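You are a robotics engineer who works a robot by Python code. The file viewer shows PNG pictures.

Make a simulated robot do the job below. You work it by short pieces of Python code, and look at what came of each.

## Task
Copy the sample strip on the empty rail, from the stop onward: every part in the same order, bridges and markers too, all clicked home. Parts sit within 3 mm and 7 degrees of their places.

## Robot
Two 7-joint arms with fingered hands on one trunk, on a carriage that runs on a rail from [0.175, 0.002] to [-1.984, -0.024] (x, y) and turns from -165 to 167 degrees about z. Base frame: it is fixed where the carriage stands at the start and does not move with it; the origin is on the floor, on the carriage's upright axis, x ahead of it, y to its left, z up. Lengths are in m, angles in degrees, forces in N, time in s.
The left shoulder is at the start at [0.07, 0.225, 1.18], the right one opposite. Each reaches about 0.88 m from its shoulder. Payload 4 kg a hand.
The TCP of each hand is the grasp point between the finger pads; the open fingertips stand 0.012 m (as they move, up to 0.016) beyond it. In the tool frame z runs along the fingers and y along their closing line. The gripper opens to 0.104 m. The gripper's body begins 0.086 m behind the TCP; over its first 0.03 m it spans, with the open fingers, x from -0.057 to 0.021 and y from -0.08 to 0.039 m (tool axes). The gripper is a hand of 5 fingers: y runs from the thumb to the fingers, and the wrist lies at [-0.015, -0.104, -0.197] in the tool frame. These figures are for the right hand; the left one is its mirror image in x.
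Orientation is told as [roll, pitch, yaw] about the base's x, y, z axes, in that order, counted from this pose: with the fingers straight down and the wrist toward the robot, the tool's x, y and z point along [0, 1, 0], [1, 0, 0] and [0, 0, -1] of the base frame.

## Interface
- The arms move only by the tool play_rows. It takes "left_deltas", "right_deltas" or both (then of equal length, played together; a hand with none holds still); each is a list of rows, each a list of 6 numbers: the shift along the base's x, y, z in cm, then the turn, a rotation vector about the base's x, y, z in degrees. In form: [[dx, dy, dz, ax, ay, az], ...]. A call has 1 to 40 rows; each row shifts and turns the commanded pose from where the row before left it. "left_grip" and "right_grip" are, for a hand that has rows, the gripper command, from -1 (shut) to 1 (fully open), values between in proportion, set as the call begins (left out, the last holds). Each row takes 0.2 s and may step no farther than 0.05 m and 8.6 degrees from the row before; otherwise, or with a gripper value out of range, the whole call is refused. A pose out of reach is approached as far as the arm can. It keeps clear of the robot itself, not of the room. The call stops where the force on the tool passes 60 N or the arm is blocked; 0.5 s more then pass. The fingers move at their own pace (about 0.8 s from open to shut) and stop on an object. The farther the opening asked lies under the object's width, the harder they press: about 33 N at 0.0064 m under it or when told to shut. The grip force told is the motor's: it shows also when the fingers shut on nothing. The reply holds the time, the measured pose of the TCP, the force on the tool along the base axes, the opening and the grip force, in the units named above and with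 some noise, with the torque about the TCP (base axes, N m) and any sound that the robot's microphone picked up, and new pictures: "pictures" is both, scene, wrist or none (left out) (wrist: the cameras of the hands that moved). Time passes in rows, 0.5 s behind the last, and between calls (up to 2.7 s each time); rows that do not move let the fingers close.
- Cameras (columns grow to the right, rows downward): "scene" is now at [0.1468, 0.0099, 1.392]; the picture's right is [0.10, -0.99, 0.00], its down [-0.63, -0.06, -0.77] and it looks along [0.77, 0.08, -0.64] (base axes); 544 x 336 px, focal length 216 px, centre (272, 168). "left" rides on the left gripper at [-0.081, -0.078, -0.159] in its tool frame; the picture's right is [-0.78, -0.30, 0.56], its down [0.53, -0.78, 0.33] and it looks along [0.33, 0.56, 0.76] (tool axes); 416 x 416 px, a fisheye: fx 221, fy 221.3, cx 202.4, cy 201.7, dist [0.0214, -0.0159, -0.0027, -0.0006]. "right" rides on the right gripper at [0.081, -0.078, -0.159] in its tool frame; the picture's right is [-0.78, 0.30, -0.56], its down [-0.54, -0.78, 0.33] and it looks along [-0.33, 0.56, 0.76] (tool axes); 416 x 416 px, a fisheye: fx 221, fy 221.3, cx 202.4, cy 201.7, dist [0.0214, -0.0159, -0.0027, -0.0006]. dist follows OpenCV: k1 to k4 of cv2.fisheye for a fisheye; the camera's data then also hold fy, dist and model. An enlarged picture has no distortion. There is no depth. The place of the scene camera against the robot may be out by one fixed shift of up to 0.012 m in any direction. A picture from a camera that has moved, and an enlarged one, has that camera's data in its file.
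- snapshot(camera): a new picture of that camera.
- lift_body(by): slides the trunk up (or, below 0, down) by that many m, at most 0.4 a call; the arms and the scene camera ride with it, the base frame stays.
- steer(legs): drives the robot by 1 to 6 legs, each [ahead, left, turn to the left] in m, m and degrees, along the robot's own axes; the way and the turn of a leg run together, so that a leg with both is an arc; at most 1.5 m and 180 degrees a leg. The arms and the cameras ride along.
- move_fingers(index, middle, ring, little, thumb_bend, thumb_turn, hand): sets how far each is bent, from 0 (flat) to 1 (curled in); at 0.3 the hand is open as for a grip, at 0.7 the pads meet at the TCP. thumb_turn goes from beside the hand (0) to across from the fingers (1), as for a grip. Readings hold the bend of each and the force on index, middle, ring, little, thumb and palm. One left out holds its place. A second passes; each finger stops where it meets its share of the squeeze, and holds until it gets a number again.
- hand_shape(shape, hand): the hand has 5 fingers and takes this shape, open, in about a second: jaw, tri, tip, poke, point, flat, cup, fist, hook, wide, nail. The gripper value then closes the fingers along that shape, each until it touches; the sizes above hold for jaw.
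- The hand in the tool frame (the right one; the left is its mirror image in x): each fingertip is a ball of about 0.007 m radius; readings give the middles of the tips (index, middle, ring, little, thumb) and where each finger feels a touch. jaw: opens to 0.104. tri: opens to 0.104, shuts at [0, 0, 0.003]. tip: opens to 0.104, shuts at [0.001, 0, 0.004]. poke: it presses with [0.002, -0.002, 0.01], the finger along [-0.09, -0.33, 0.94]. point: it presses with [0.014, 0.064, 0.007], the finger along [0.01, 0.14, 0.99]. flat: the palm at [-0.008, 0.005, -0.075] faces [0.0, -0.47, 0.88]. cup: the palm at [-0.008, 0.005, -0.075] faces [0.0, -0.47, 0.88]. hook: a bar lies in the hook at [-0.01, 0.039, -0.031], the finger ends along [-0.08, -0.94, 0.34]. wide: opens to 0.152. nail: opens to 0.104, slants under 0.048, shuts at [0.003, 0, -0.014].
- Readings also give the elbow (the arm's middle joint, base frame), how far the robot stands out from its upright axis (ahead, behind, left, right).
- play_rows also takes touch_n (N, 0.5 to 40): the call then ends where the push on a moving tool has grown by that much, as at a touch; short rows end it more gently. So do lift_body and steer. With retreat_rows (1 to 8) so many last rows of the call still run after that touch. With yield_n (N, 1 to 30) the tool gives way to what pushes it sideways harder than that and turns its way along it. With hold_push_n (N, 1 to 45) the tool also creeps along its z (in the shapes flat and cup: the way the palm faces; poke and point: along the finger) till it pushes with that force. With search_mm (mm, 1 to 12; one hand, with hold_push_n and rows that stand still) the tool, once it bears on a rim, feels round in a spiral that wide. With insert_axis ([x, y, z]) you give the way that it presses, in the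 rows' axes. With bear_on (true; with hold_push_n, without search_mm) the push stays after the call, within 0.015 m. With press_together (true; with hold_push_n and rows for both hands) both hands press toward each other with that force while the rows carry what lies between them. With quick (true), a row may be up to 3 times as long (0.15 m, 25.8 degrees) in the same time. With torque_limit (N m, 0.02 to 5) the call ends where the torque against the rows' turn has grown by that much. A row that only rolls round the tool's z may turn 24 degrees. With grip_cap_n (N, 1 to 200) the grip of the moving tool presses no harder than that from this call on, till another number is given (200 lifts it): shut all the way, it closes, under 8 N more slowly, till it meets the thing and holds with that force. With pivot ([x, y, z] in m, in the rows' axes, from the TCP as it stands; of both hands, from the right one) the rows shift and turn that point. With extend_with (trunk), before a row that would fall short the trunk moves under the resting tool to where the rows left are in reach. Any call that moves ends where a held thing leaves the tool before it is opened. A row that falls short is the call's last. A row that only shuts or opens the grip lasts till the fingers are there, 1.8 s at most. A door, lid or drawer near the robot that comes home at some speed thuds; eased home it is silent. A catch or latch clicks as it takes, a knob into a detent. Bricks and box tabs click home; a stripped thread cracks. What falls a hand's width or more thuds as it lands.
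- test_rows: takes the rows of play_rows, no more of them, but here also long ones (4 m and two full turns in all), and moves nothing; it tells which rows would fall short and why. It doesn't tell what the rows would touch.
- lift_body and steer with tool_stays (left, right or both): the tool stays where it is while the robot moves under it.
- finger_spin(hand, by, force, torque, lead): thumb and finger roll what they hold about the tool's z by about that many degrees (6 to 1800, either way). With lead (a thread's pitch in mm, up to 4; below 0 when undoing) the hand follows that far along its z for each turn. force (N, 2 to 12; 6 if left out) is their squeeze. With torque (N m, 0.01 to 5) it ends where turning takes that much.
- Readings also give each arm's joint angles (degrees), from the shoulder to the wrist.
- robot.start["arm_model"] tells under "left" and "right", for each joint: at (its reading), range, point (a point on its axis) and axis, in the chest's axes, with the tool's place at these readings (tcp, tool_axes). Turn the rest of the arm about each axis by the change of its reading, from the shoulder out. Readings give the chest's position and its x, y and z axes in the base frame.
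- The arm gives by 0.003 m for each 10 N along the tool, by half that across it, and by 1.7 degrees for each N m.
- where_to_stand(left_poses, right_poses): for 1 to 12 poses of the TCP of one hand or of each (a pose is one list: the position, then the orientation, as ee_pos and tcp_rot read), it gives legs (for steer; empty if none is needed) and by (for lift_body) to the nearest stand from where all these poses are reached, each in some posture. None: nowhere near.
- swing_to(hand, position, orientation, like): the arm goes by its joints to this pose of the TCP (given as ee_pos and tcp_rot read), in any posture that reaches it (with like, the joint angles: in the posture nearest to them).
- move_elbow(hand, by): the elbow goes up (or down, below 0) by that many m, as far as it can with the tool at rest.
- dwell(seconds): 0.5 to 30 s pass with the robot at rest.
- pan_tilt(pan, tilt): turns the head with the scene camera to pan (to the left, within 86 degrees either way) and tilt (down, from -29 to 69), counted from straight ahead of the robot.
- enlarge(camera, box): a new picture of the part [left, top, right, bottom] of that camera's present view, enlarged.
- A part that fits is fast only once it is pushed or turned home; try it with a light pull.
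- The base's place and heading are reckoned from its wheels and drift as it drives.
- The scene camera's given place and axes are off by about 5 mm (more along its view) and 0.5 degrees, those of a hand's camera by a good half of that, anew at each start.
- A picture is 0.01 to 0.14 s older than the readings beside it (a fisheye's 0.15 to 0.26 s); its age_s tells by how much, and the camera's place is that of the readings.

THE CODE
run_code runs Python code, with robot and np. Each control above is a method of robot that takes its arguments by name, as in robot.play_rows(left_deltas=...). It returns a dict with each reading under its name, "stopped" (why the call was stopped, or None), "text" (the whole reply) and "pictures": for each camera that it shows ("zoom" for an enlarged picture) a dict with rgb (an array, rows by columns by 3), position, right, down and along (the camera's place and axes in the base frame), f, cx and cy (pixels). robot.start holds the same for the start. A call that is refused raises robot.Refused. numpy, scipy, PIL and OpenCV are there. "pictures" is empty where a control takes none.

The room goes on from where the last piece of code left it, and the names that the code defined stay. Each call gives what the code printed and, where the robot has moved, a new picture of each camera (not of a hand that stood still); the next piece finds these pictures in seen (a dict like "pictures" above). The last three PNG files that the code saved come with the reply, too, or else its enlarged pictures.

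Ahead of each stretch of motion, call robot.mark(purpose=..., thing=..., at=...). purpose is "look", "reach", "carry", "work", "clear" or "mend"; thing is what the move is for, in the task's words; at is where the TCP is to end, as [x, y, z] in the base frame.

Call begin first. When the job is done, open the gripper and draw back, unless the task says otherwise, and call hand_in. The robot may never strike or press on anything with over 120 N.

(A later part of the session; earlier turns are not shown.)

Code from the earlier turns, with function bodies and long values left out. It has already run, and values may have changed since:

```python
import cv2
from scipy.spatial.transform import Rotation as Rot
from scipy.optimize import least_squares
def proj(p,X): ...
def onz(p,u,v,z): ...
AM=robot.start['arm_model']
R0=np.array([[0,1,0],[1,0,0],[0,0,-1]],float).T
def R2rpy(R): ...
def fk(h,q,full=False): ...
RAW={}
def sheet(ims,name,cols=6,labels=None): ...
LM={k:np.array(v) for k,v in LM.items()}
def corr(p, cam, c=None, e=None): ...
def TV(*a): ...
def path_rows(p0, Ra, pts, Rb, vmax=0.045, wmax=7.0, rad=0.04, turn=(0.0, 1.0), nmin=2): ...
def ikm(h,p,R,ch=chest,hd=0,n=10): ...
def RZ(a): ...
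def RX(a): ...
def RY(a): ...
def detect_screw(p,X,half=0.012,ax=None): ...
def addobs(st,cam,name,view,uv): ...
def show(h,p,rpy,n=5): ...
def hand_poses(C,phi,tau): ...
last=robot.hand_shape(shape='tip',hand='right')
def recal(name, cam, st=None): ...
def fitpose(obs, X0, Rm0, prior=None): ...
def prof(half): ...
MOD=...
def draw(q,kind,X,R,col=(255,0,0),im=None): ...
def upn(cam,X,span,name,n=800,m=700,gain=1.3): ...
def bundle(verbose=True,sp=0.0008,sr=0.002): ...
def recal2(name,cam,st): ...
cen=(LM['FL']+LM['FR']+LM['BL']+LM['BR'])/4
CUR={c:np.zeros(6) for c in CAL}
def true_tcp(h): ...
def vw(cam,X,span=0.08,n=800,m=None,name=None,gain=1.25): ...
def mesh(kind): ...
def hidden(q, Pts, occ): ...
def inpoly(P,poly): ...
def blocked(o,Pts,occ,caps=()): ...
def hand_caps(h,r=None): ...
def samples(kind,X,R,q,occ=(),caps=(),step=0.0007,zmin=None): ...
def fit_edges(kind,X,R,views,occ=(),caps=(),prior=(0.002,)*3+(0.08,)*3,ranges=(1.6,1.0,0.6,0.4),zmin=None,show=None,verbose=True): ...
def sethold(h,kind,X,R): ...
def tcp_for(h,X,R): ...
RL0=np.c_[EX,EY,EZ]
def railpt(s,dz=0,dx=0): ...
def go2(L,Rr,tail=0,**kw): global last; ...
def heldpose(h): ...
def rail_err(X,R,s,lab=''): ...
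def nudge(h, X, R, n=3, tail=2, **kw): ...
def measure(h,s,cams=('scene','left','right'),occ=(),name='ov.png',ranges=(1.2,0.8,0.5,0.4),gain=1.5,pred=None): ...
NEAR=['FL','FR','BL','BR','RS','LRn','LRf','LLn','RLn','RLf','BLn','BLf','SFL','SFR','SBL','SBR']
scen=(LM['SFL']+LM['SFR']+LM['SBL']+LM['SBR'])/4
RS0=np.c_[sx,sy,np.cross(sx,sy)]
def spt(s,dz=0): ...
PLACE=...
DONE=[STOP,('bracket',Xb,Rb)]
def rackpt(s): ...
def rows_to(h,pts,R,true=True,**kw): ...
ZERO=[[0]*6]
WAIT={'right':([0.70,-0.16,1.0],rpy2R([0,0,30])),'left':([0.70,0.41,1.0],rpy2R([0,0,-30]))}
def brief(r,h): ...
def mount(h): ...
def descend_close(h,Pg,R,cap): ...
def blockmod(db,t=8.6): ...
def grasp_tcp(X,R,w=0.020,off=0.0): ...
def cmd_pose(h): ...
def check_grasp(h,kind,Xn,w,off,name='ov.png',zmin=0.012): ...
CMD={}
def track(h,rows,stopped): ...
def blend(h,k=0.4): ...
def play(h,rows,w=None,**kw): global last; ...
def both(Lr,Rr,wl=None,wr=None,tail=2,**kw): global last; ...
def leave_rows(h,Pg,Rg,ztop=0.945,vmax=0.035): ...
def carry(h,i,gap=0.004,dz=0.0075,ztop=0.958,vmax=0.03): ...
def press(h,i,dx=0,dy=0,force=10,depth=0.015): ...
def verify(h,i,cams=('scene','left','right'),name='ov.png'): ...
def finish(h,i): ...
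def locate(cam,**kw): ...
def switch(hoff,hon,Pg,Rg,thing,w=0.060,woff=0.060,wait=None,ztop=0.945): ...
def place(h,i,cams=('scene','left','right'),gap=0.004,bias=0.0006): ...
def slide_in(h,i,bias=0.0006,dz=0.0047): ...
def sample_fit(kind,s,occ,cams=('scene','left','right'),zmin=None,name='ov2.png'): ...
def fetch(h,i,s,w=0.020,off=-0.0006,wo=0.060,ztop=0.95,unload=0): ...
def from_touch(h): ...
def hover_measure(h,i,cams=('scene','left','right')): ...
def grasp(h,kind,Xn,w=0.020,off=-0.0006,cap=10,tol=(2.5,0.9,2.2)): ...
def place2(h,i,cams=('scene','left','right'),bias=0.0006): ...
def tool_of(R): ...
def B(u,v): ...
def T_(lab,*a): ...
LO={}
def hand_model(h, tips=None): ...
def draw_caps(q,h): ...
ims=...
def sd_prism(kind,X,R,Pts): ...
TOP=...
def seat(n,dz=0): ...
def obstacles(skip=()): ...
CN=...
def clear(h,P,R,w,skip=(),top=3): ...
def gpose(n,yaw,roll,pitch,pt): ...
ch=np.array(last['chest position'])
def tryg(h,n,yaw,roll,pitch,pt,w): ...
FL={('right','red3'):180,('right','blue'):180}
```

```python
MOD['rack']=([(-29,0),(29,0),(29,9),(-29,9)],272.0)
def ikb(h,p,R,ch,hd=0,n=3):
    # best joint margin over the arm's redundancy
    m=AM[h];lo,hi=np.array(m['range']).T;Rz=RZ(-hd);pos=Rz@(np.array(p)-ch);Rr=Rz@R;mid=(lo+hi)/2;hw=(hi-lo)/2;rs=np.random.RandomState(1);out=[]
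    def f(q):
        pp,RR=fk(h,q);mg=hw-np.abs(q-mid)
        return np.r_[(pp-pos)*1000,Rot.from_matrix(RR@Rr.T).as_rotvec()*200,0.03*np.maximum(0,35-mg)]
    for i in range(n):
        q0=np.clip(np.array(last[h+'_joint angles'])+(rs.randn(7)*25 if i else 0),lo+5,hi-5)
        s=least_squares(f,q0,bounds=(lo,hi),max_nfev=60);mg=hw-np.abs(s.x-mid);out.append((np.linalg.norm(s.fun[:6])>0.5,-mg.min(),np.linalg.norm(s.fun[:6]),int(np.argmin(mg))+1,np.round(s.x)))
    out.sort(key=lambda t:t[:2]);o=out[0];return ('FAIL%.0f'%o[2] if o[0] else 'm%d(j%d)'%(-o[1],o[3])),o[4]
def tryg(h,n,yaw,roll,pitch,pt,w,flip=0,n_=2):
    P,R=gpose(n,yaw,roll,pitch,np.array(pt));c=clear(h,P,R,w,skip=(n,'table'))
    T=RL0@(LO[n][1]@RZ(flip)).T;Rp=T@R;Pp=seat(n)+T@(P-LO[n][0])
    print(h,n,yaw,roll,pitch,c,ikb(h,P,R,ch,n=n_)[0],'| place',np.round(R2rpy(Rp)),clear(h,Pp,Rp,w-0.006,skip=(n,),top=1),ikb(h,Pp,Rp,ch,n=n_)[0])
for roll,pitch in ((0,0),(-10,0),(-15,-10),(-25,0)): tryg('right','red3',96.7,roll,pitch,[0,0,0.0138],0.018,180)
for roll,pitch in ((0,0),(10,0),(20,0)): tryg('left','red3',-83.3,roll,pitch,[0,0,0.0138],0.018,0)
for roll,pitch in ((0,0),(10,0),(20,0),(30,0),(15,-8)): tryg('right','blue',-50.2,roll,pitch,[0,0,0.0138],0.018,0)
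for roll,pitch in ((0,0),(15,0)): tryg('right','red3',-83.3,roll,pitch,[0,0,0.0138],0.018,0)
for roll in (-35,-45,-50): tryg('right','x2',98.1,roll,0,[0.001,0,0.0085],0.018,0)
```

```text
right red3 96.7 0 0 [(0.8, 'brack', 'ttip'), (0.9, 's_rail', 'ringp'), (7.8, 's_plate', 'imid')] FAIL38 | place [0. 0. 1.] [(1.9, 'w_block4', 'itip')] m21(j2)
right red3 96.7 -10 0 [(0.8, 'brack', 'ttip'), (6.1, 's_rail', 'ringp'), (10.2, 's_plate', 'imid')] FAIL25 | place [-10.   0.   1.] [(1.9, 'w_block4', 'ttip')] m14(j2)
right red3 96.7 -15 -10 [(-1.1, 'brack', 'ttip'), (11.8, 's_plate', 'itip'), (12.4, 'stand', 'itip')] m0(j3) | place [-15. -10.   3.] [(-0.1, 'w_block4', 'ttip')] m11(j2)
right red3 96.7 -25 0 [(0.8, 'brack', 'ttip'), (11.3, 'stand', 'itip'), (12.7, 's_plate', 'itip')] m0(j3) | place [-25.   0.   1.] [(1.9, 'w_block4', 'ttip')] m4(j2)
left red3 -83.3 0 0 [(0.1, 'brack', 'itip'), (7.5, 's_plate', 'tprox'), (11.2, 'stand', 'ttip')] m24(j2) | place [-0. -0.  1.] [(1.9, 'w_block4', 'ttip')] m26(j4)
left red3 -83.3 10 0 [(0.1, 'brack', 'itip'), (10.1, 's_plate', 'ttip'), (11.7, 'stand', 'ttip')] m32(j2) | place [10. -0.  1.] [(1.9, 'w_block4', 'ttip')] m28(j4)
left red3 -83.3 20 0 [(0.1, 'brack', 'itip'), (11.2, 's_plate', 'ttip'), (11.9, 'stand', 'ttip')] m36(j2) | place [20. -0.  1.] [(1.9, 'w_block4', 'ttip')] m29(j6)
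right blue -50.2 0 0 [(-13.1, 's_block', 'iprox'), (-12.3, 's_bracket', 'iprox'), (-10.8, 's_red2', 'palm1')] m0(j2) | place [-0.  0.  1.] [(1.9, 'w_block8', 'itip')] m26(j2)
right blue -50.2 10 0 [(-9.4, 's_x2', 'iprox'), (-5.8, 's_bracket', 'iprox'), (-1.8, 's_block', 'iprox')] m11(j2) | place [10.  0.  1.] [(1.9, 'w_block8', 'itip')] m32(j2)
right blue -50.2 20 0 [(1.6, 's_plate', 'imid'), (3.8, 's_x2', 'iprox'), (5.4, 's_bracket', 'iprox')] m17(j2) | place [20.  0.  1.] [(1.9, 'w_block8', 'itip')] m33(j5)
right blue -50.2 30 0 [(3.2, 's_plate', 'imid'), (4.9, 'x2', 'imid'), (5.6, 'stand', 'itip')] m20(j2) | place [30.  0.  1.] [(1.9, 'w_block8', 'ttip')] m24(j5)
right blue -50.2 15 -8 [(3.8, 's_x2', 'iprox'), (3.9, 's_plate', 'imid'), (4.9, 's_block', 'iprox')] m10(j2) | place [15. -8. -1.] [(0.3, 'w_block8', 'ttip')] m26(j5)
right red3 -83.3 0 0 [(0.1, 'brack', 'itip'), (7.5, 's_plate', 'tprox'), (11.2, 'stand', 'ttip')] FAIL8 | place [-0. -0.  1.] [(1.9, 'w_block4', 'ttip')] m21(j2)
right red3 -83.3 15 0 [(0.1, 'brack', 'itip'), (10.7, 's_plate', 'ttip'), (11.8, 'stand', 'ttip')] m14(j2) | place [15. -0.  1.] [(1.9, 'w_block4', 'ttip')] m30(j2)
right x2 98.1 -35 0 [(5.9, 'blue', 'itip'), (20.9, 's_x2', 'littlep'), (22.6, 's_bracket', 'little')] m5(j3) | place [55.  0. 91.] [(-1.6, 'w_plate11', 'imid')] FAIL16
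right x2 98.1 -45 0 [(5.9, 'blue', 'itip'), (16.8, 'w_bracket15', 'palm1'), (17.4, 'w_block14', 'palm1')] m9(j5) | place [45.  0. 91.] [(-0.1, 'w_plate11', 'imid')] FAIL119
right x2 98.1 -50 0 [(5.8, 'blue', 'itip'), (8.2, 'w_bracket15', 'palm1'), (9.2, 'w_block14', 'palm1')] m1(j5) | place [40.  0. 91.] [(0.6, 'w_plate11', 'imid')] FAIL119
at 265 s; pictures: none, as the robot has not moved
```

```python
def ikb(h,p,R,ch,hd=0,n=3,spread=45):
    m=AM[h];lo,hi=np.array(m['range']).T;Rz=RZ(-hd);pos=Rz@(np.array(p)-ch);Rr=Rz@R;mid=(lo+hi)/2;hw=(hi-lo)/2;rs=np.random.RandomState(1);out=[]
    def f(q):
        pp,RR=fk(h,q);mg=hw-np.abs(q-mid)
        return np.r_[(pp-pos)*1000,Rot.from_matrix(RR@Rr.T).as_rotvec()*200,0.03*np.maximum(0,35-mg)]
    for i in range(n):
        q0=np.clip(np.array(last[h+'_joint angles'])+(rs.randn(7)*spread if i else 0),lo+5,hi-5)
        s=least_squares(f,q0,bounds=(lo,hi),max_nfev=50);mg=hw-np.abs(s.x-mid);e=np.linalg.norm(s.fun[:6]);out.append((e if e>0.5 else 0,-mg.min(),int(np.argmin(mg))+1,np.round(s.x)))
    out.sort(key=lambda t:t[:2]);o=out[0];return ('FAIL%.0f'%o[0] if o[0] else 'm%d(j%d)'%(-o[1],o[2])),o[3]
import time;t0=time.time()
for h,yaw,rolls in (('right',98.1,(-45,)),('left',-81.9,(40,50)),('right',-81.9,(40,50)),('left',98.1,(-40,-50))):
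  for roll in rolls:
    n='x2';P,R=gpose(n,yaw,roll,0,np.array([0.001,0,0.0085]));T=RL0@LO[n][1].T;Rp=T@R;Pp=seat(n)+T@(P-LO[n][0])
    print(h,yaw,roll,clear(h,P,R,0.018,skip=(n,'blue','red3')),ikb(h,P,R,ch,n=4));print('    place',np.round(R2rpy(Rp)),clear(h,Pp,Rp,0.012,skip=(n,'blue','red3'),top=4),ikb(h,Pp,Rp,ch,n=4))
print(time.time()-t0)
```

```text
right 98.1 -45 [(8.6, 'table', 'ttip'), (16.8, 'w_bracket15', 'palm1'), (17.4, 'w_block14', 'palm1')] ('m9(j5)', array([  93.,   18., -125.,   83., -155.,    6., -162.]))
    place [45.  0. 91.] [(-0.1, 'w_plate11', 'imid'), (1.4, 'w_block13', 'itip'), (1.4, 'w_block14', 'itip'), (3.6, 'w_bracket15', 'ttip')] ('FAIL6', array([  88.,   -9., -147.,   23., -164.,  -94.,  -60.]))
left -81.9 40 [(8.6, 'table', 'ttip'), (20.8, 'w_plate11', 'thenar'), (24.8, 'w_block14', 'thenar')] ('m50(j2)', array([ 55.,  28., -65.,  90.,  45., -44., -37.]))
    place [-50.  -0. -89.] [(0.5, 'w_block14', 'ttip'), (0.7, 'w_block13', 'ttip'), (3.1, 'w_plate11', 'tprox'), (3.5, 'w_bracket15', 'ttip')] ('m9(j6)', array([  76.,    6.,  -84.,   27.,  134., -105.,  -49.]))
left -81.9 50 [(6.7, 'w_bracket15', 'thenar'), (7.0, 'w_plate11', 'thenar'), (7.2, 'w_block14', 'thenar')] ('m50(j4)', array([ 48.,  28., -62.,  94.,  30., -41., -36.]))
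    place [-40.  -0. -89.] [(0.6, 'w_block14', 'ttip'), (0.8, 'w_block13', 'ttip'), (3.6, 'w_bracket15', 'ttip'), (5.1, 'w_plate11', 'tprox')] ('m22(j6)', array([ 78.,  15., -87.,  46., 133., -93., -47.]))
right -81.9 40 [(3.7, 'w_bracket15', 'palm2'), (8.6, 'table', 'ttip'), (8.6, 'w_block14', 'palm2')] ('m14(j2)', array([  83.,   -9., -114.,   63., -132.,   93.,   -3.]))
    place [-50.  -0. -89.] [(-10.3, 's_block', 'cam'), (-10.3, 's_block', 'cam'), (-10.2, 's_plate', 'cam'), (-7.3, 's_block', 'cam')] ('FAIL62', array([  96.,  -23., -146.,   29.,  -40.,  115.,  -69.]))
right -81.9 50 [(-10.5, 'w_bracket15', 'palm2'), (-7.4, 'w_block14', 'palm2'), (-5.5, 'w_plate11', 'wrist')] ('m13(j2)', array([  84.,   -9., -120.,   67., -137.,   93.,    9.]))
    place [-40.  -0. -89.] [(0.6, 'w_block14', 'ttip'), (0.8, 'w_block13', 'ttip'), (3.6, 'w_bracket15', 'ttip'), (5.1, 'w_plate11', 'tprox')] ('FAIL41', array([  95.,  -23., -138.,   29.,  -49.,  115.,  -63.]))
left 98.1 -40 [(-4.1, 'w_bracket15', 'littlep'), (4.6, 'w_block14', 'littlep'), (8.6, 'table', 'ttip')] ('m8(j6)', array([  43.,  -14.,  -41.,   62.,  -36., -107.,  141.]))
    place [50.  0. 91.] [(-0.9, 'w_plate11', 'imid'), (1.4, 'w_block13', 'itip'), (1.4, 'w_block14', 'itip'), (3.5, 'w_bracket15', 'ttip')] ('FAIL38', array([  97.,  -15., -147.,   37.,  136., -115.,  107.]))
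left 98.1 -50 [(-6.2, 'w_bracket15', 'littlep'), (-3.5, 'w_rail', 'littlep'), (0.1, 'w_block14', 'palm3')] ('m9(j7)', array([  86.,   -8., -124.,   64.,   56.,  -97., -163.]))
    place [40.  0. 91.] [(0.6, 'w_plate11', 'imid'), (1.4, 'w_block13', 'itip'), (1.4, 'w_block14', 'itip'), (3.6, 'w_bracket15', 'ttip')] ('FAIL13', array([  97.,  -17., -147.,   35.,  134., -115.,  111.]))
11.089673042297363
at 265 s; pictures: none, as the robot has not moved
```

```python
for a in (TV('b2_rightC',(258,323),'b2_leftC',(415,153)),TV('b2_rightC',(394,36),'b2_leftC',(127,14))): print(a,np.round(RL0.T@(a[0]-railpt(0))*1000,1))
LO['red2']=(LO['red2'][0],RZ(-108.3));print(WAIT['right'][0],R2rpy(WAIT['right'][1]))
for yaw in (-18,-10,-4):
  for roll in (-15,-25,-35):
    P,R=gpose('red2',yaw,roll,0,np.array([-0.0005,0,0.0138]))
    print(yaw,roll,clear('left',P,R,0.024,skip=('red2',),top=4),clear('left',P,R,0.013,skip=('red2',),top=1),ikb('left',P,R,ch,n=1)[0])
n='x2'
for roll in (44,47,50):
    P,R=gpose(n,-81.9,roll,0,np.array([0.001,0,0.0088]));T=RL0@LO[n][1].T;Rp=T@R;Pp=seat(n)+T@(P-LO[n][0])
    print(roll,clear('left',P,R,0.018,skip=(n,),top=7),'\n   ',clear('left',Pp,Rp,0.014,skip=(n,),top=7))
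```

```text
(array([0.6857, 0.1965, 0.8846]), [0.1, 0.1]) [-17.1  90.1   4.3]
(array([0.7201, 0.1967, 0.8844]), [0.2, 0.2]) [17.3 90.   4.1]
[0.7, -0.16, 1.0] [ 0.  0. 30.]
-18 -15 [(-1.7, 'w_rail', 'itip'), (8.3, 'w_plate', 'ttip'), (12.2, 'w_stop', 'itip'), (12.9, 'w_stop0', 'itip')] [(-2.7, 'w_rail', 'itip')] m33(j4)
-18 -25 [(-1.7, 'w_rail', 'itip'), (8.3, 'w_plate', 'ttip'), (12.2, 'w_stop', 'itip'), (12.8, 'w_stop0', 'itip')] [(-2.3, 'w_rail', 'itip')] m38(j4)
-18 -35 [(-1.8, 'w_rail', 'itip'), (8.2, 'w_plate', 'ttip'), (12.1, 'w_stop', 'itip'), (12.8, 'w_stop0', 'itip')] [(-2.1, 'w_rail', 'itip')] m43(j4)
-10 -15 [(0.4, 'w_rail', 'itip'), (8.3, 'w_plate', 'ttip'), (15.0, 'w_stop', 'itip'), (15.6, 'w_stop0', 'itip')] [(-0.5, 'w_rail', 'itip')] m30(j4)
-10 -25 [(0.4, 'w_rail', 'itip'), (8.3, 'w_plate', 'ttip'), (15.0, 'w_stop', 'itip'), (15.5, 'w_stop0', 'itip')] [(-0.2, 'w_rail', 'itip')] m34(j4)
-10 -35 [(0.3, 'w_rail', 'itip'), (8.2, 'w_plate', 'ttip'), (14.9, 'w_stop', 'itip'), (15.5, 'w_stop0', 'itip')] [(-0.1, 'w_rail', 'itip')] m38(j4)
-4 -15 [(2.1, 'w_rail', 'itip'), (8.3, 'w_plate', 'ttip'), (16.4, 'table', 'ttip'), (17.1, 'w_stop', 'itip')] [(1.1, 'w_rail', 'itip')] m28(j4)
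-4 -25 [(2.1, 'w_rail', 'itip'), (8.3, 'w_plate', 'ttip'), (16.4, 'table', 'ttip'), (17.0, 'w_stop', 'itip')] [(1.3, 'w_rail', 'itip')] m31(j4)
-4 -35 [(2.1, 'w_rail', 'itip'), (8.2, 'w_plate', 'ttip'), (16.3, 'table', 'ttip'), (17.0, 'w_stop', 'itip')] [(1.2, 'w_rail', 'itip')] m35(j4)
44 [(6.9, 'blue', 'ttip'), (8.6, 'table', 'ttip'), (14.5, 'w_plate11', 'thenar'), (17.6, 'w_block14', 'thenar'), (17.7, 'w_block13', 'thenar'), (17.8, 'w_bracket15', 'thenar'), (19.4, 'w_block12', 'thenar')] 
    [(0.8, 'w_block14', 'ttip'), (0.9, 'w_block13', 'ttip'), (3.6, 'w_plate11', 'tprox'), (4.4, 'w_bracket15', 'ttip'), (4.6, 'w_block12', 'ttip'), (12.5, 'w_block10', 'tprox'), (17.8, 'w_block9', 'tprox')]
47 [(6.9, 'blue', 'ttip'), (8.5, 'table', 'ttip'), (10.4, 'w_plate11', 'thenar'), (12.1, 'w_bracket15', 'thenar'), (12.3, 'w_block14', 'thenar'), (12.5, 'w_block13', 'thenar'), (14.5, 'w_block12', 'thenar')] 
    [(0.8, 'w_block14', 'ttip'), (0.9, 'w_block13', 'ttip'), (4.2, 'w_plate11', 'tprox'), (4.4, 'w_bracket15', 'ttip'), (4.7, 'w_block12', 'ttip'), (13.1, 'w_block10', 'tprox'), (18.3, 'w_block9', 'tprox')]
50 [(6.4, 'w_bracket15', 'thenar'), (6.8, 'w_plate11', 'thenar'), (6.9, 'blue', 'ttip'), (7.0, 'w_block14', 'thenar'), (7.2, 'w_block13', 'thenar'), (8.5, 'table', 'ttip'), (9.8, 'w_block12', 'thenar')] 
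    [(0.9, 'w_block13', 'ttip'), (0.9, 'w_block14', 'ttip'), (4.4, 'w_bracket15', 'ttip'), (4.8, 'w_block12', 'ttip'), (4.8, 'w_plate11', 'tprox'), (13.7, 'w_block10', 'tprox'), (18.8, 'w_block9', 'tprox')]
at 265 s; pictures: none, as the robot has not moved
```

```python
def camview(h,P,R,pts):
    t,M=mount(h);C=R@M;p=dict(RAW[h]);p['position']=P+R@t;p['right'],p['down'],p['along']=C[:,0],C[:,1],C[:,2]
    return [np.round(proj(p,np.array(x))) for x in pts]
Px1,Rx1=gpose('x1',44.2,0,0,np.array([0,0,0.0075]))
for z in (0.94,0.98):
    Pw=np.array([Px1[0],Px1[1],z])
    print(z,ikb('right',Pw,Rx1,ch,n=2),camview('right',Pw,Rx1,[railpt(0.057,0.04),railpt(-0.057,0.04),LO['x2'][0],LO['red3'][0],LO['red2'][0],(0.62,0.24,0.86)]))
print(ikb('right',Px1,Rx1,ch,n=2),clear('right',Px1,Rx1,0.044,skip=('x1',)))
```

```text
0.94 ('FAIL12', array([ 103.,   48., -116.,   97.,  -90.,   36., -172.])) [array([73., 23.]), array([73., 66.]), array([153., 103.]), array([170., 140.]), array([64., 41.]), array([25., 34.])]
0.98 ('FAIL14', array([ 102.,   49., -108.,   98.,  -90.,   44., -172.])) [array([67., 43.]), array([68., 90.]), array([143., 119.]), array([160., 153.]), array([61., 57.]), array([23., 50.])]
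('FAIL8', array([ 101.,   43., -126.,   93.,  -90.,   24., -172.])) [(3.5, 'brack', 'itip'), (7.5, 'table', 'itip'), (13.7, 'rrack', 'ttip')]
at 265 s; pictures: none, as the robot has not moved
```

```python
def tryg(h,n,yaw,roll,pitch,pt,w,flip=0,n_=1,skip=()):
    P,R=gpose(n,yaw,roll,pitch,np.array(pt));c=clear(h,P,R,w,skip=(n,'table')+skip)
    T=RL0@(LO[n][1]@RZ(flip)).T;Rp=T@R;Pp=seat(n)+T@(P-LO[n][0])
    print(h,n,yaw,roll,pitch,c,ikb(h,P,R,ch,n=n_)[0],ikb(h,P+[0,0,0.07],R,ch,n=n_)[0],'| place',np.round(R2rpy(Rp)),clear(h,Pp,Rp,w-0.006,skip=(n,)+skip,top=2),ikb(h,Pp,Rp,ch,n=n_)[0])
for roll,pitch in ((-10,0),(-20,0),(-10,-10),(0,-10),(0,-15),(10,0),(20,0)): tryg('right','x1',44.2,roll,pitch,[0,0,0.0075],0.044)
for roll,pitch in ((0,0),(15,0),(30,0)): tryg('left','x1',-45.8,roll,pitch,[0,0,0.0088],0.018)
for roll,pitch in ((0,0),(15,0)): tryg('right','x1',-45.8,roll,pitch,[0,0,0.0088],0.018)
```

```text
right x1 44.2 -10 0 [(3.5, 'brack', 'itip'), (13.5, 'rrack', 'ttip'), (110.4, 'red3', 'iprox')] m13(j7) m6(j7) | place [-10.  -0.   1.] [(2.8, 'w_bracket1', 'ttip'), (5.2, 'w_block2', 'ttip')] m10(j2)
right x1 44.2 -20 0 [(3.5, 'brack', 'itip'), (12.9, 'rrack', 'ttip'), (107.3, 'red3', 'iprox')] m25(j7) m19(j7) | place [-20.  -0.   1.] [(2.8, 'w_bracket1', 'ttip'), (5.2, 'w_block2', 'ttip')] m3(j2)
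right x1 44.2 -10 -10 [(7.6, 'brack', 'itip'), (10.0, 'rrack', 'tprox'), (117.9, 'red3', 'iprox')] m23(j3) m13(j7) | place [-10. -10.   2.] [(-0.1, 'w_bracket1', 'ttip'), (2.2, 'w_block2', 'ttip')] m10(j2)
right x1 44.2 0 -10 [(7.3, 'brack', 'itip'), (11.0, 'rrack', 'tprox'), (121.6, 'red3', 'iprox')] FAIL4 FAIL8 | place [  0. -10.   1.] [(-0.2, 'w_bracket1', 'ttip'), (2.4, 'w_block2', 'ttip')] m15(j2)
right x1 44.2 0 -15 [(7.6, 'rrack', 'tprox'), (9.6, 'brack', 'itip'), (124.7, 'red3', 'imid')] m8(j3) FAIL6 | place [  0. -15.   1.] [(-1.8, 'w_bracket1', 'ttip'), (0.6, 'w_block2', 'ttip')] m14(j2)
right x1 44.2 10 0 [(3.5, 'brack', 'itip'), (13.8, 'rrack', 'ttip'), (116.7, 'red3', 'iprox')] FAIL29 FAIL29 | place [10. -0.  1.] [(2.8, 'w_bracket1', 'ttip'), (5.1, 'w_block2', 'ttip')] m23(j2)
right x1 44.2 20 0 [(3.5, 'brack', 'itip'), (13.9, 'rrack', 'ttip'), (119.8, 'red3', 'iprox')] FAIL48 FAIL43 | place [20. -0.  1.] [(2.8, 'w_bracket1', 'ttip'), (5.0, 'w_block2', 'ttip')] m27(j2)
left x1 -45.8 0 0 [(12.8, 'brack', 'itip'), (23.5, 'rrack', 'ttip'), (129.4, 'red3', 'little')] m18(j2) m20(j2) | place [  0.   0. -89.] [(2.0, 'w_block2', 'itip'), (2.0, 'w_block3', 'itip')] m35(j6)
left x1 -45.8 15 0 [(13.0, 'brack', 'itip'), (22.1, 'rrack', 'tprox'), (145.7, 'red3', 'little')] m15(j2) m16(j2) | place [ 15.   0. -89.] [(2.0, 'w_block2', 'itip'), (2.0, 'w_block3', 'itip')] m38(j4)
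left x1 -45.8 30 0 [(12.9, 'brack', 'itip'), (18.5, 'rrack', 'tprox'), (151.0, 'w_plate', 'tprox')] m10(j2) m11(j2) | place [ 30.   0. -89.] [(2.0, 'w_block2', 'itip'), (2.0, 'w_block3', 'itip')] m28(j4)
right x1 -45.8 0 0 [(12.8, 'brack', 'itip'), (23.5, 'rrack', 'ttip'), (139.1, 's_x2', 'cam')] m32(j6) m30(j6) | place [  0.   0. -89.] [(2.0, 'w_block2', 'itip'), (2.0, 'w_block3', 'itip')] FAIL33
right x1 -45.8 15 0 [(13.0, 'brack', 'itip'), (22.1, 'rrack', 'tprox'), (148.1, 'w_plate', 'tprox')] m28(j5) m34(j5) | place [ 15.   0. -89.] [(2.0, 'w_block2', 'itip'), (2.0, 'w_block3', 'itip')] FAIL21
at 265 s; pictures: none, as the robot has not moved
```

```python
Pg2,Rg2=gpose('red2',-10,-25,0,np.array([-0.0004,0,0.0136]))
up=-Rg2[:,2]
robot.mark(purpose='reach',thing='red 2-pole bridge',at=list(map(float,Pg2)))
P,R=CMD['right'];ra=ZERO*2+path_rows(P,R,[[P[0],P[1],0.968],WAIT['right'][0]],WAIT['right'][1],vmax=0.04,rad=0.03,turn=(0.2,1))
P,R=CMD['left'];rb=path_rows(P,R,[Pg2+up*0.07,Pg2+up*0.018],Rg2,vmax=0.025,turn=(0,0.7));rb=ZERO*max(5,len(ra)-len(rb))+rb
print(len(ra),len(rb))
both(rb,ra,wl=0.025,wr=0.056)
def look3(X,span=0.06,cams=('scene','left','right'),names=None,gain=1.3,n=600):
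    for c in cams: locate(c,names=names if c!='scene' else None)
    return [vw(c,X,span,n,gain=gain) for c in cams]
def tips_in(h,X,R):
    Pt,Rt=true_tcp(h);f=np.array(last[h+'_fingertips']);t=[R.T@(Pt+Rt@f[k]-X)*1000 for k in (0,4)];print('tips in part frame',np.round(t[0],1),np.round(t[1],1));return t
X,R=LO['red2'];vs=look3(X+[0,0,0.018],0.07,names=NEAR)
X,R,ims=fit_edges('br2',X,R,vs,occ=[('rail',railpt(0,0.0043),RL0)],caps=hand_caps('left'),prior=(0.002,0.002,0.0005,0.003,0.003,0.03),ranges=(1.0,0.6,0.4),show='ov.png')
print(X,R2rpy(tool_of(R)));print('err',np.round((true_tcp('left')[0]-(Pg2+up*0.018))*1000,1));tips_in('left',X,R)
```

```text
12 17
19 rows
left t 270.4 tcp [0.7043 0.2154 0.8925] rpy [-24.96   0.22  -9.81] F [0.4, 1.0, -0.7] open 0.0236 gf 0.1 ff 0.0 0.1 touch []
right t 270.4 tcp [ 0.7014 -0.159   1.0025] rpy [-0.01 -0.16 29.7 ] F [-0.6, 0.3, -0.4] open 0.0557 gf 0.1 ff 0.0 0.0 touch []
edges 339 inl 0.93 shift [0.02 0.13 0.23] [0.   0.05 1.47]
[0.7011 0.2056 0.8602] [   0.0016    0.0485 -106.8254]
err [ 0.1  0.7 -1.9]
tips in part frame [-11.   19.2  27.2] [ -6.4 -22.4  27.8]
at 270 s; pictures: scene, right, left, ov.png
```

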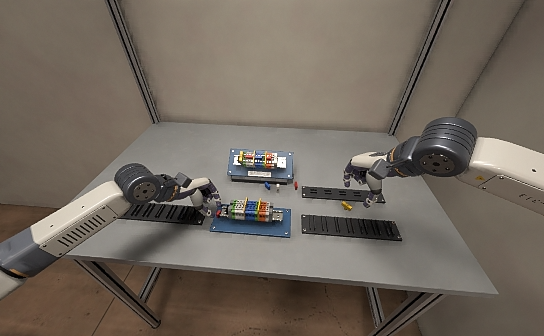

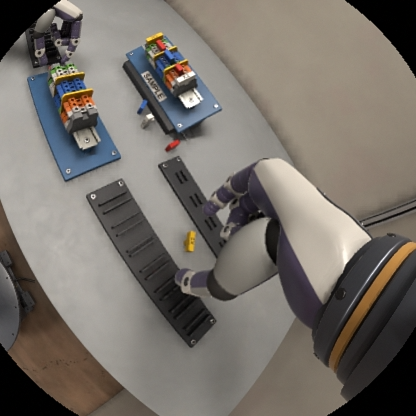

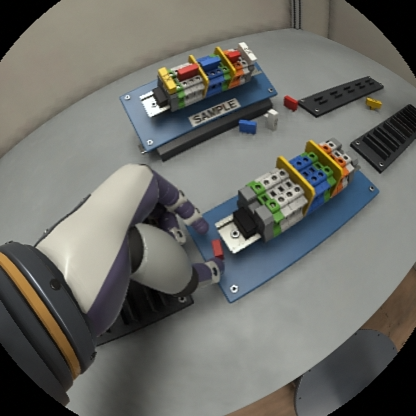

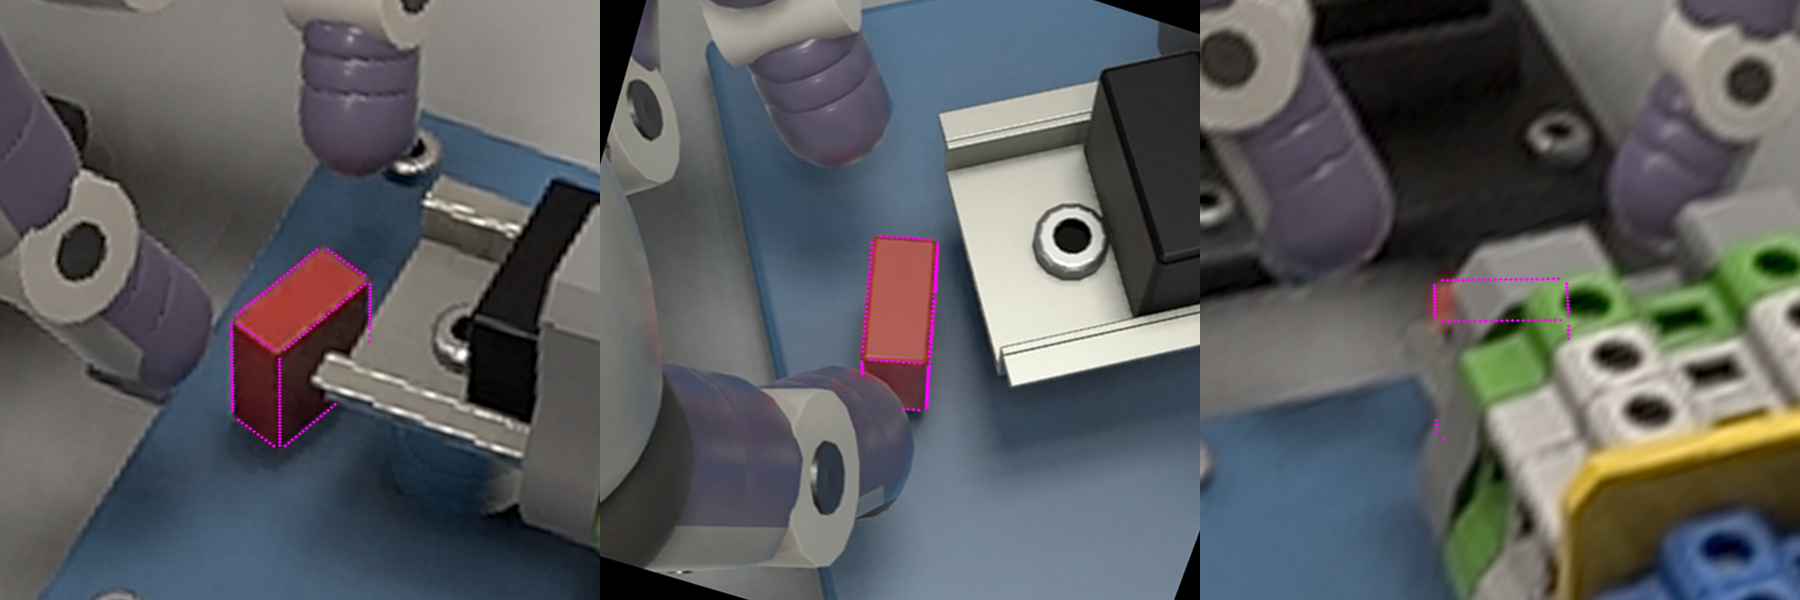

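```python
LO['red2']=(X,R)
def go_tips(h,X,R,target,n=3,tail=2,**kw):
    t=tips_in(h,X,R);d=R@(np.array(target)-(t[0]+t[1])/2)/10;w=np.array([0.3,0.42,0.28]) if n==3 else np.ones(n)/n
    return play(h,[list(d*a)+[0,0,0] for a in w]+ZERO*tail,**kw)
go_tips('left',X,R,(-0.5,-0.3,13.6),touch_n=3)
vs=look3(X+[0,0,0.014],0.06,cams=('scene','left'),names=NEAR)
X,R,ims=fit_edges('br2',X,R,vs,occ=[('rail',railpt(0,0.0043),RL0)],caps=hand_caps('left'),prior=(0.001,0.001,0.0005,0.003,0.003,0.02),ranges=(1.0,0.6,0.4),show='ov.png')
print(X,R2rpy(tool_of(R)));t=tips_in('left',X,R)
```

```text
tips in part frame [-11.   19.2  27.2] [ -6.4 -22.4  27.8]
left t 271.6 tcp [0.7025 0.2065 0.8783] rpy [-25.01   0.24  -9.84] F [0.0, -0.7, 0.1] open 0.0236 gf 0.1 ff 0.1 0.1 touch []
edges 259 inl 0.94 shift [ 0.11 -0.2   0.12] [ 0.02 -0.02 -0.02]
[0.7009 0.2056 0.8603] [   0.0183    0.0309 -106.8488]
tips in part frame [-2.9 20.6 14.2] [  1.7 -21.   14.9]
at 272 s; pictures: scene, left, ov.png
```

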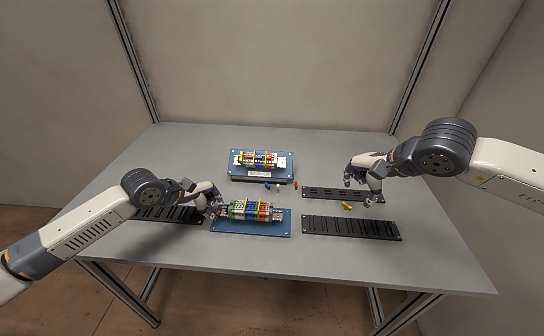

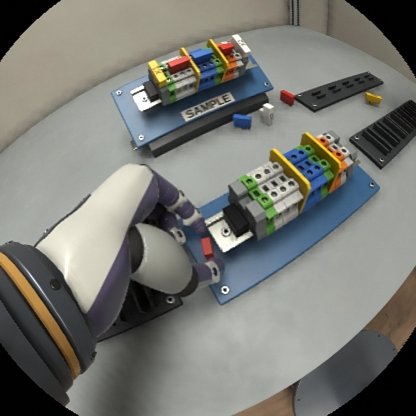

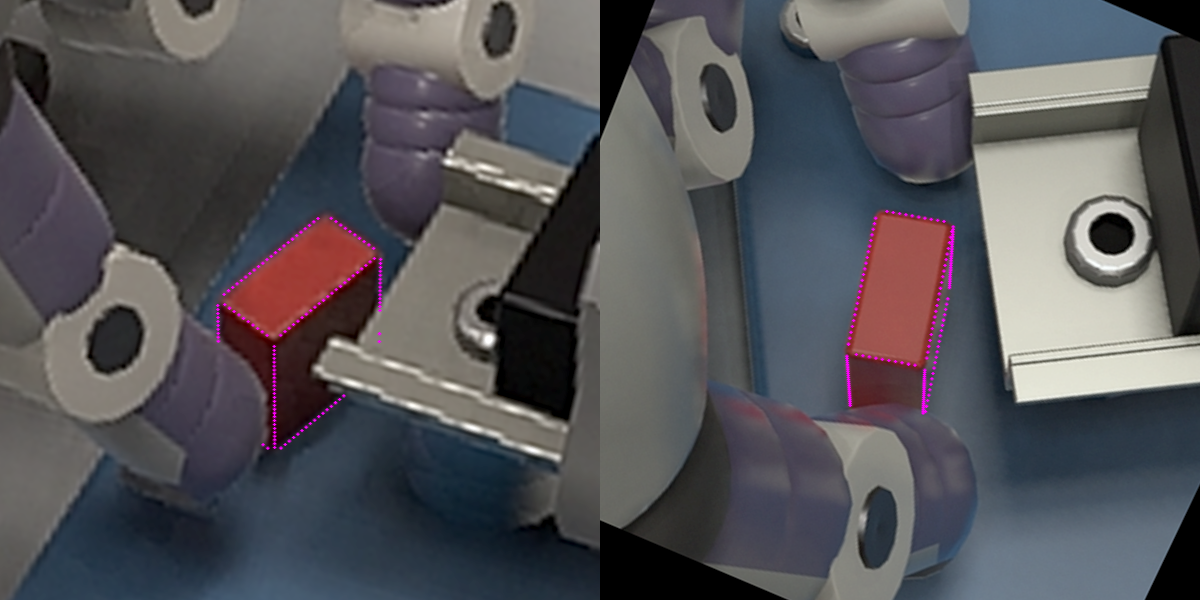

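```python
play('left',[[0,0,-0.08,0,0,0]]+ZERO*3,w=0.0,grip_cap_n=7)
vs=look3(X+[0,0,0.014],0.06,cams=('scene','left'),names=NEAR)
X,R,ims=fit_edges('br2',X,R,vs,occ=[('rail',railpt(0,0.0043),RL0)],caps=hand_caps('left'),prior=(0.002,0.002,0.0007,0.05,0.05,0.1),ranges=(1.5,1.0,0.6,0.4),show='ov.png')
print(X,R2rpy(tool_of(R)));t=tips_in('left',X,R);sethold('left','br2',X,R)
```

```text
left t 273.2 tcp [0.7031 0.2068 0.8798] rpy [-25.03   0.17  -9.89] F [-0.7, 0.5, 0.0] open 0.011 gf 3.1 ff 4.0 3.5 touch [[-0.0013, 0.0068, 0.0036], [-0.0012, -0.0097, 0.0033]]
edges 98 inl 0.97 shift [-0.65  0.58  0.47] [-0.51  1.91  2.06]
[0.7016 0.206  0.8608] [  -0.4607    1.953  -104.7923]
tips in part frame [-0.1 11.6 12.5] [ -0.3 -14.6  12.8]
in hand [ 5.35 -0.64 15.64] [22.42 20.36 93.03]
at 273 s; pictures: scene, left, ov.png
```

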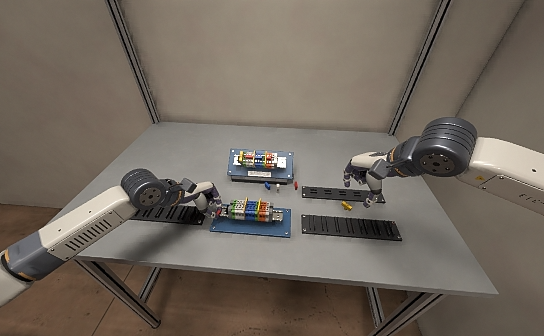

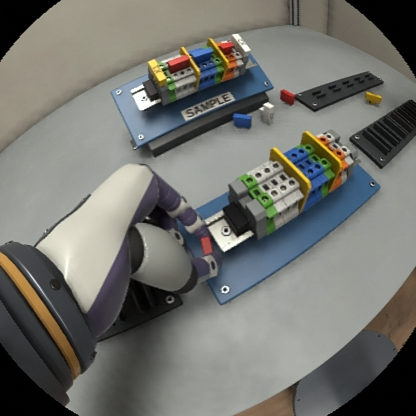

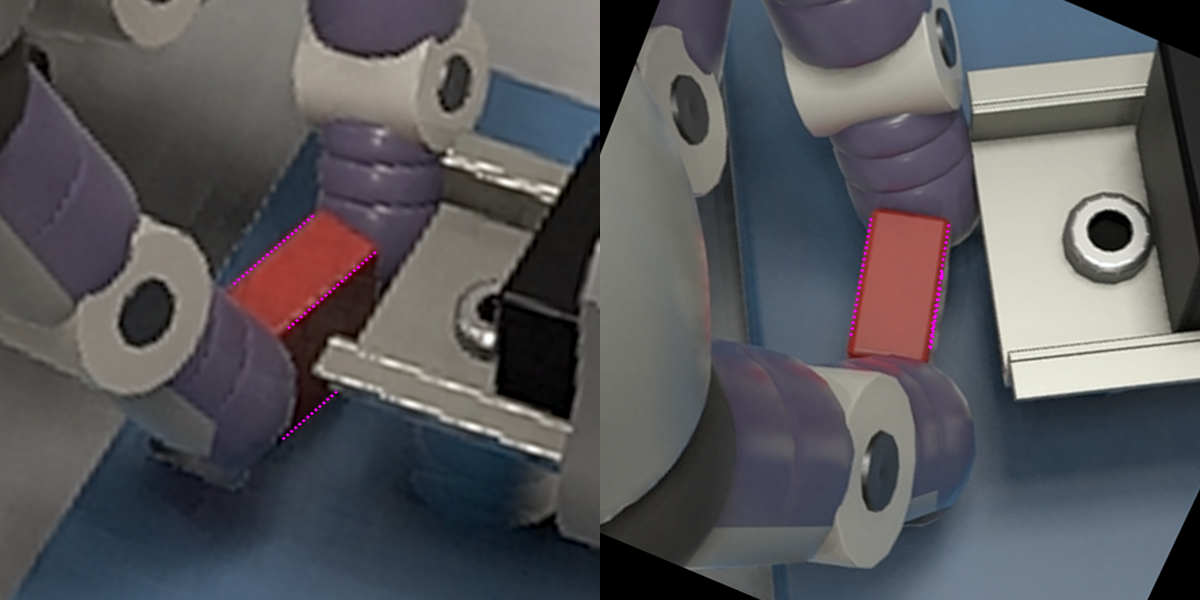

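```python
def hand_caps(h,r=None,k=1.0):
    r=r or last;P,R=true_tcp(h);f=np.array(r[h+'_fingertips']);sg=1 if h=='left' else -1;i,t=f[0],f[4]
    Lc=[(i+[0,0.0015,0],i+[0,0.012,-0.014],0.0066),(i+[0,0.013,-0.015],i+[0,0.021,-0.036],0.0095),(i+[0,0.021,-0.036],np.array([-0.008*sg,0.03,-0.085]),0.012),
        (t+[0,-0.002,0],t+[0,-0.011,-0.019],0.0074),(t+[0,-0.012,-0.019],t+[0,-0.014,-0.05],0.011),(t+[0,-0.013,-0.056],np.array([0,-0.035,-0.105]),0.020),
        (np.array([0.009*sg,0.003,-0.036]),np.array([0.009*sg,0.026,-0.04]),0.011),(np.array([0.026*sg,0.0,-0.043]),np.array([0.026*sg,0.026,-0.045]),0.011)]
    return [(P+R@a,P+R@b,r_) for a,b,r_ in Lc]
sethold('left','br2',np.array([0.7012,0.2058,0.8604]),RZ(-104.8));from_touch('left')
sc=corr(RAW['scene'],'scene',e=CUR['scene']);print('table front edge',onz(sc,200,268,0.849),onz(sc,300,277,0.849))
Xd=np.array([0.622,0.243,0.852]);Rd=RZ(-175)
Ph,Rh=tcp_for('left',Xd,Rd);print(Ph,R2rpy(Rh),clear('left',Ph,Rh,0.024,skip=('red2',),top=5),ikb('left',Ph,Rh,ch,n=1))
Pq=np.array([0.622,0.243,0.8695]);print(clear('left',Pq,RZ(5)@R0,0.02,skip=('red2',),top=4),ikb('left',Pq,RZ(5)@R0,ch,n=1))
```

```text
in hand [ 5.26 -1.01 16.11] [20.58 19.1  93.38]
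table front edge [0.5491 0.2125 0.849 ] [ 0.5523 -0.0362  0.849 ]
[0.6243 0.2417 0.8688] [-25.0013   0.1636 -79.9867] [(8.1, 'table', 'itip'), (17.3, 'w_plate', 'imid'), (24.0, 'w_rail', 'ringp'), (28.7, 'lrack', 'ring'), (37.5, 'w_stop0', 'ringp')] ('m34(j6)', array([ 56.,  55., -65.,  88., 115., -80., -49.]))
[(8.5, 'table', 'itip'), (19.7, 'w_plate', 'itip'), (21.1, 'lrack', 'imid'), (46.6, 'w_rail', 'iprox')] ('m11(j4)', array([ 35.,  62., -54., 132.,  30., -80.,  68.]))
at 273 s; pictures: none, as the robot has not moved
```

```python
Xd=np.array([0.630,0.250,0.852]);Rd=RZ(-180)
Ph,Rh=tcp_for('left',Xd,Rd);CMD['left']=true_tcp('left');P,R=CMD['left']
robot.mark(purpose='carry',thing='red 2-pole bridge, set down to grip it by its faces',at=list(map(float,Ph)))
rows=path_rows(P,R,[P+[0,0.020,0.030],[Ph[0],Ph[1],0.905],Ph+[0,0,0.005]],Rh,vmax=0.02,rad=0.02,turn=(0.18,0.88))+ZERO*2
print(robot.test_rows(left_deltas=rows)['text'][:60],len(rows))
play('left',rows)
from_touch('left');k,X,R=heldpose('left')
vs=look3(X+[0,0,0.008],0.06,cams=('scene','left'),names=None)
k,X,R=heldpose('left')
X,R,ims=fit_edges('br2',X,R,vs,caps=hand_caps('left'),prior=(0.001,0.001,0.001,0.05,0.05,0.05),ranges=(1.5,1.0,0.6,0.4),show='ov.png')
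print(X,R2rpy(tool_of(R)));sethold('left','br2',X,R)
```

```text
every row is in reach
left fingertips at the last pose, as n 20
left t 277.3 tcp [0.6317 0.2471 0.8742] rpy [-25.03   0.22 -84.98] F [0.4, -0.8, -0.6] open 0.011 gf 2.6 ff 3.3 3.2 touch [[-0.0005, 0.0062, 0.0034], [-0.0011, -0.0098, 0.0038]]
edges 250 inl 0.88 shift [ 0.01  0.43 -0.89] [-0.69  1.93  1.15]
[0.6308 0.2485 0.8571] [  -0.6996    2.0538 -178.8592]
in hand [ 5.59 -1.57 16.94] [22.34 20.32 91.87]
at 277 s; pictures: scene, left, ov.png
```

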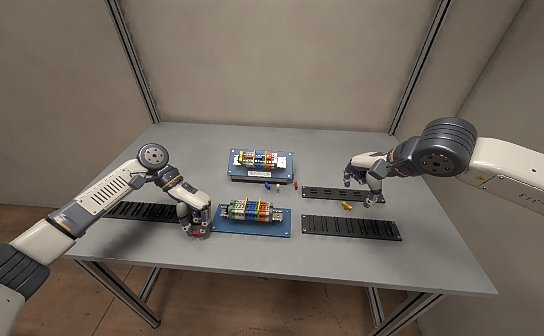

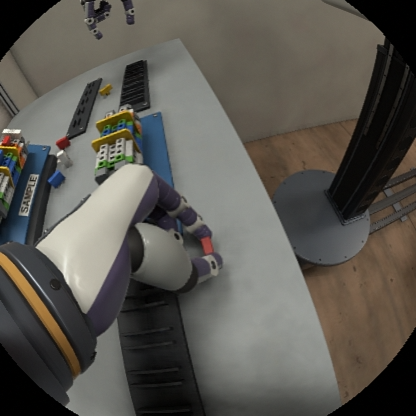

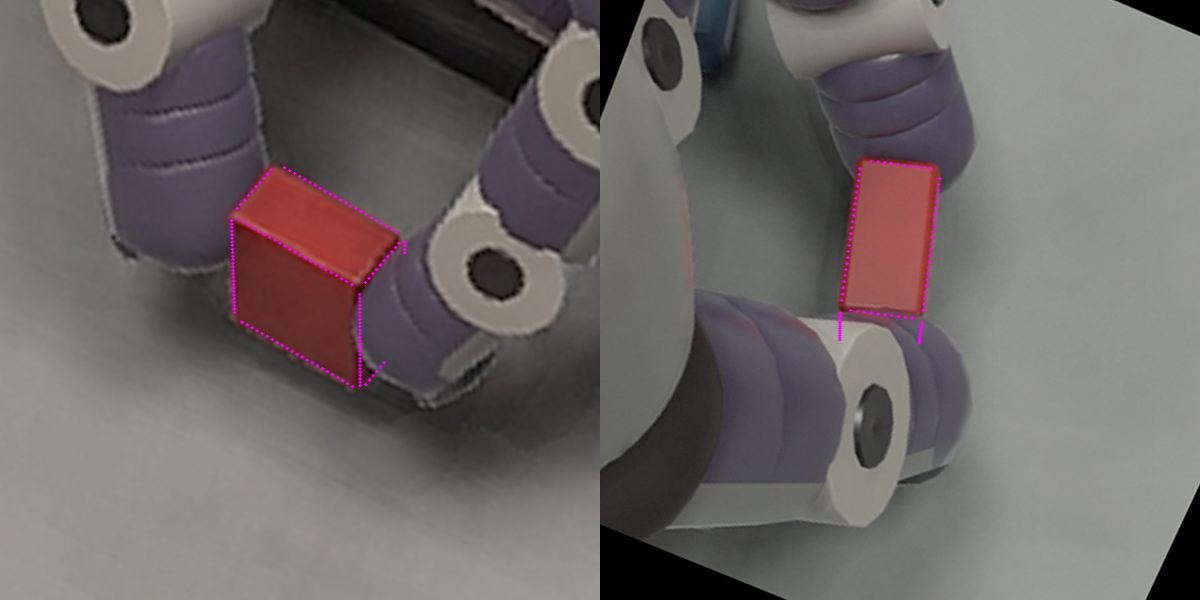

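```python
rv=np.degrees(Rot.from_matrix(RZ(-178.86)@R.T).as_rotvec())*0.6
play('left',[[0,0,-0.15,*(rv/2)]]*2+[[0,0,-0.08,0,0,0]]*4,touch_n=2)
k,X,R=heldpose('left')
vs=look3(X+[0,0,0.008],0.06,cams=('scene','left'),names=None)
k,X,R=heldpose('left')
X,R,ims=fit_edges('br2',X,R,vs,caps=hand_caps('left'),prior=(0.001,0.001,0.001,0.05,0.05,0.05),ranges=(1.5,1.0,0.6,0.4),show='ov.png')
print(X,R2rpy(tool_of(R)))
```

```text
left t 278.8 tcp [0.6328 0.2483 0.8684] rpy [-26.21   0.14 -84.84] F [-0.2, 0.4, 1.5] open 0.011 gf 2.3 ff 3.4 3.4 touch [[-0.0003, 0.0059, 0.0036], [-0.0013, -0.0096, 0.0032]]
edges 212 inl 0.89 shift [-0.27 -0.37  0.31] [-1.69  0.58  0.34]
[0.6302 0.2497 0.8516] [  -2.2307    1.4365 -178.4439]
at 279 s; pictures: scene, left, ov.png
```

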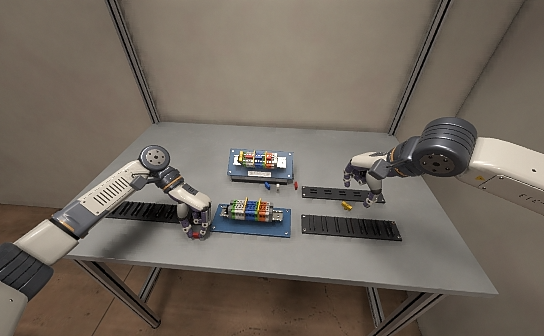

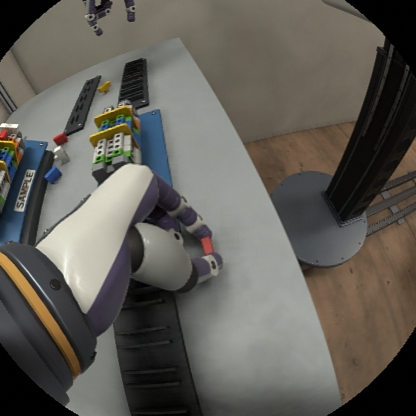

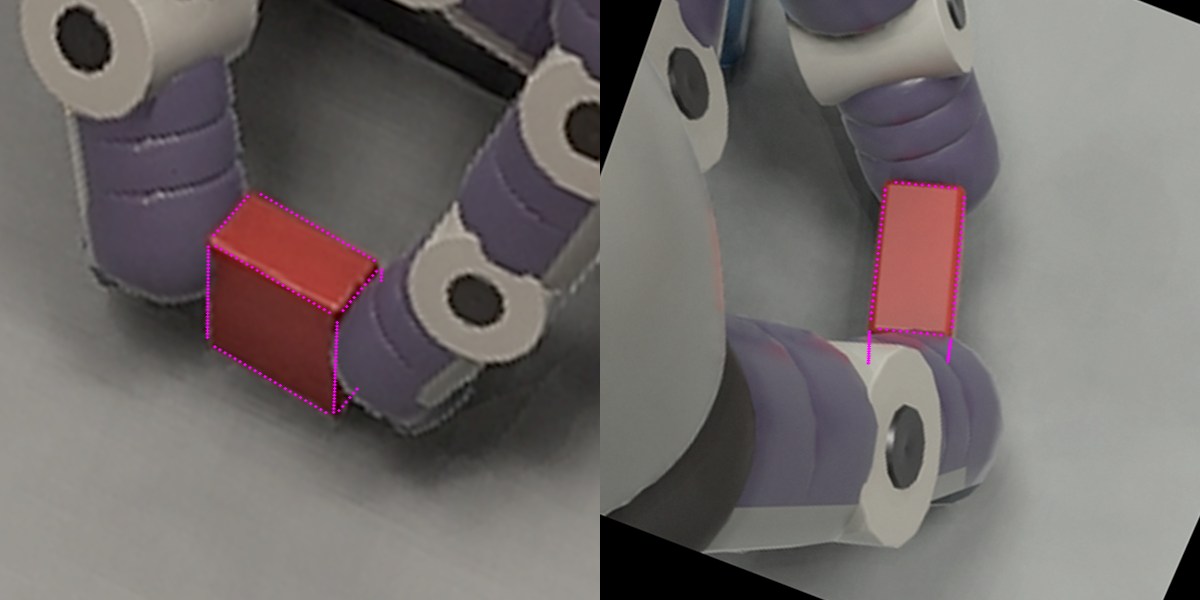

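```python
LO['red2']=(np.array([0.6302,0.2497,0.852]),RZ(1.5))
def path_clear(h,rows,w,skip=(),start=None,show=6):
    P,R=start or CMD[h];out=[]
    for i,r in enumerate(rows):
        P=P+np.array(r[:3])/100;R=Rot.from_rotvec(np.radians(r[3:])).as_matrix()@R
        c=clear(h,P,R,w,skip=skip,top=1)[0];out.append((i,)+c)
    print(' '.join('%d:%.0f %s/%s |'%o for o in out if o[1]<25))
    return P,R
Pgx,Rgx=gpose('x2',-81.9,46,0,np.array([0.001,0,0.0085]))
Hx=Pgx+np.array([-0.012,-0.0017,0.026])
blend('left');P,R=CMD['left']
rows=ZERO*2+path_rows(P,R,[[P[0]+0.004,P[1],0.965],[0.79,0.075,0.965],Hx],Rgx,vmax=0.03,rad=0.04,turn=(0.12,0.85))+ZERO*2
path_clear('left',rows,0.026,skip=('table',));print(len(rows),robot.test_rows(left_deltas=rows)['text'][:200])
```

```text
true-cmd [ 0.3 -0.5  1.4]
0:2 red2/ttip | 1:2 red2/ttip | 2:2 red2/ttip | 3:15 red2/ttip | 16:22 x2/itip | 17:15 x2/itip | 18:12 x2/ttip | 19:12 x2/ttip | 20:12 x2/ttip |
21 every row is in reach
left fingertips at the last pose, as now bent (base frame): [[0.817, 0.025, 0.891], [0.781, 0.034, 0.938], [0.786, 0.038, 0.955], [0.789, 0.039, 0.967], [0.812, 0.052, 0.892]]
at 279 s; pictures: scene
```

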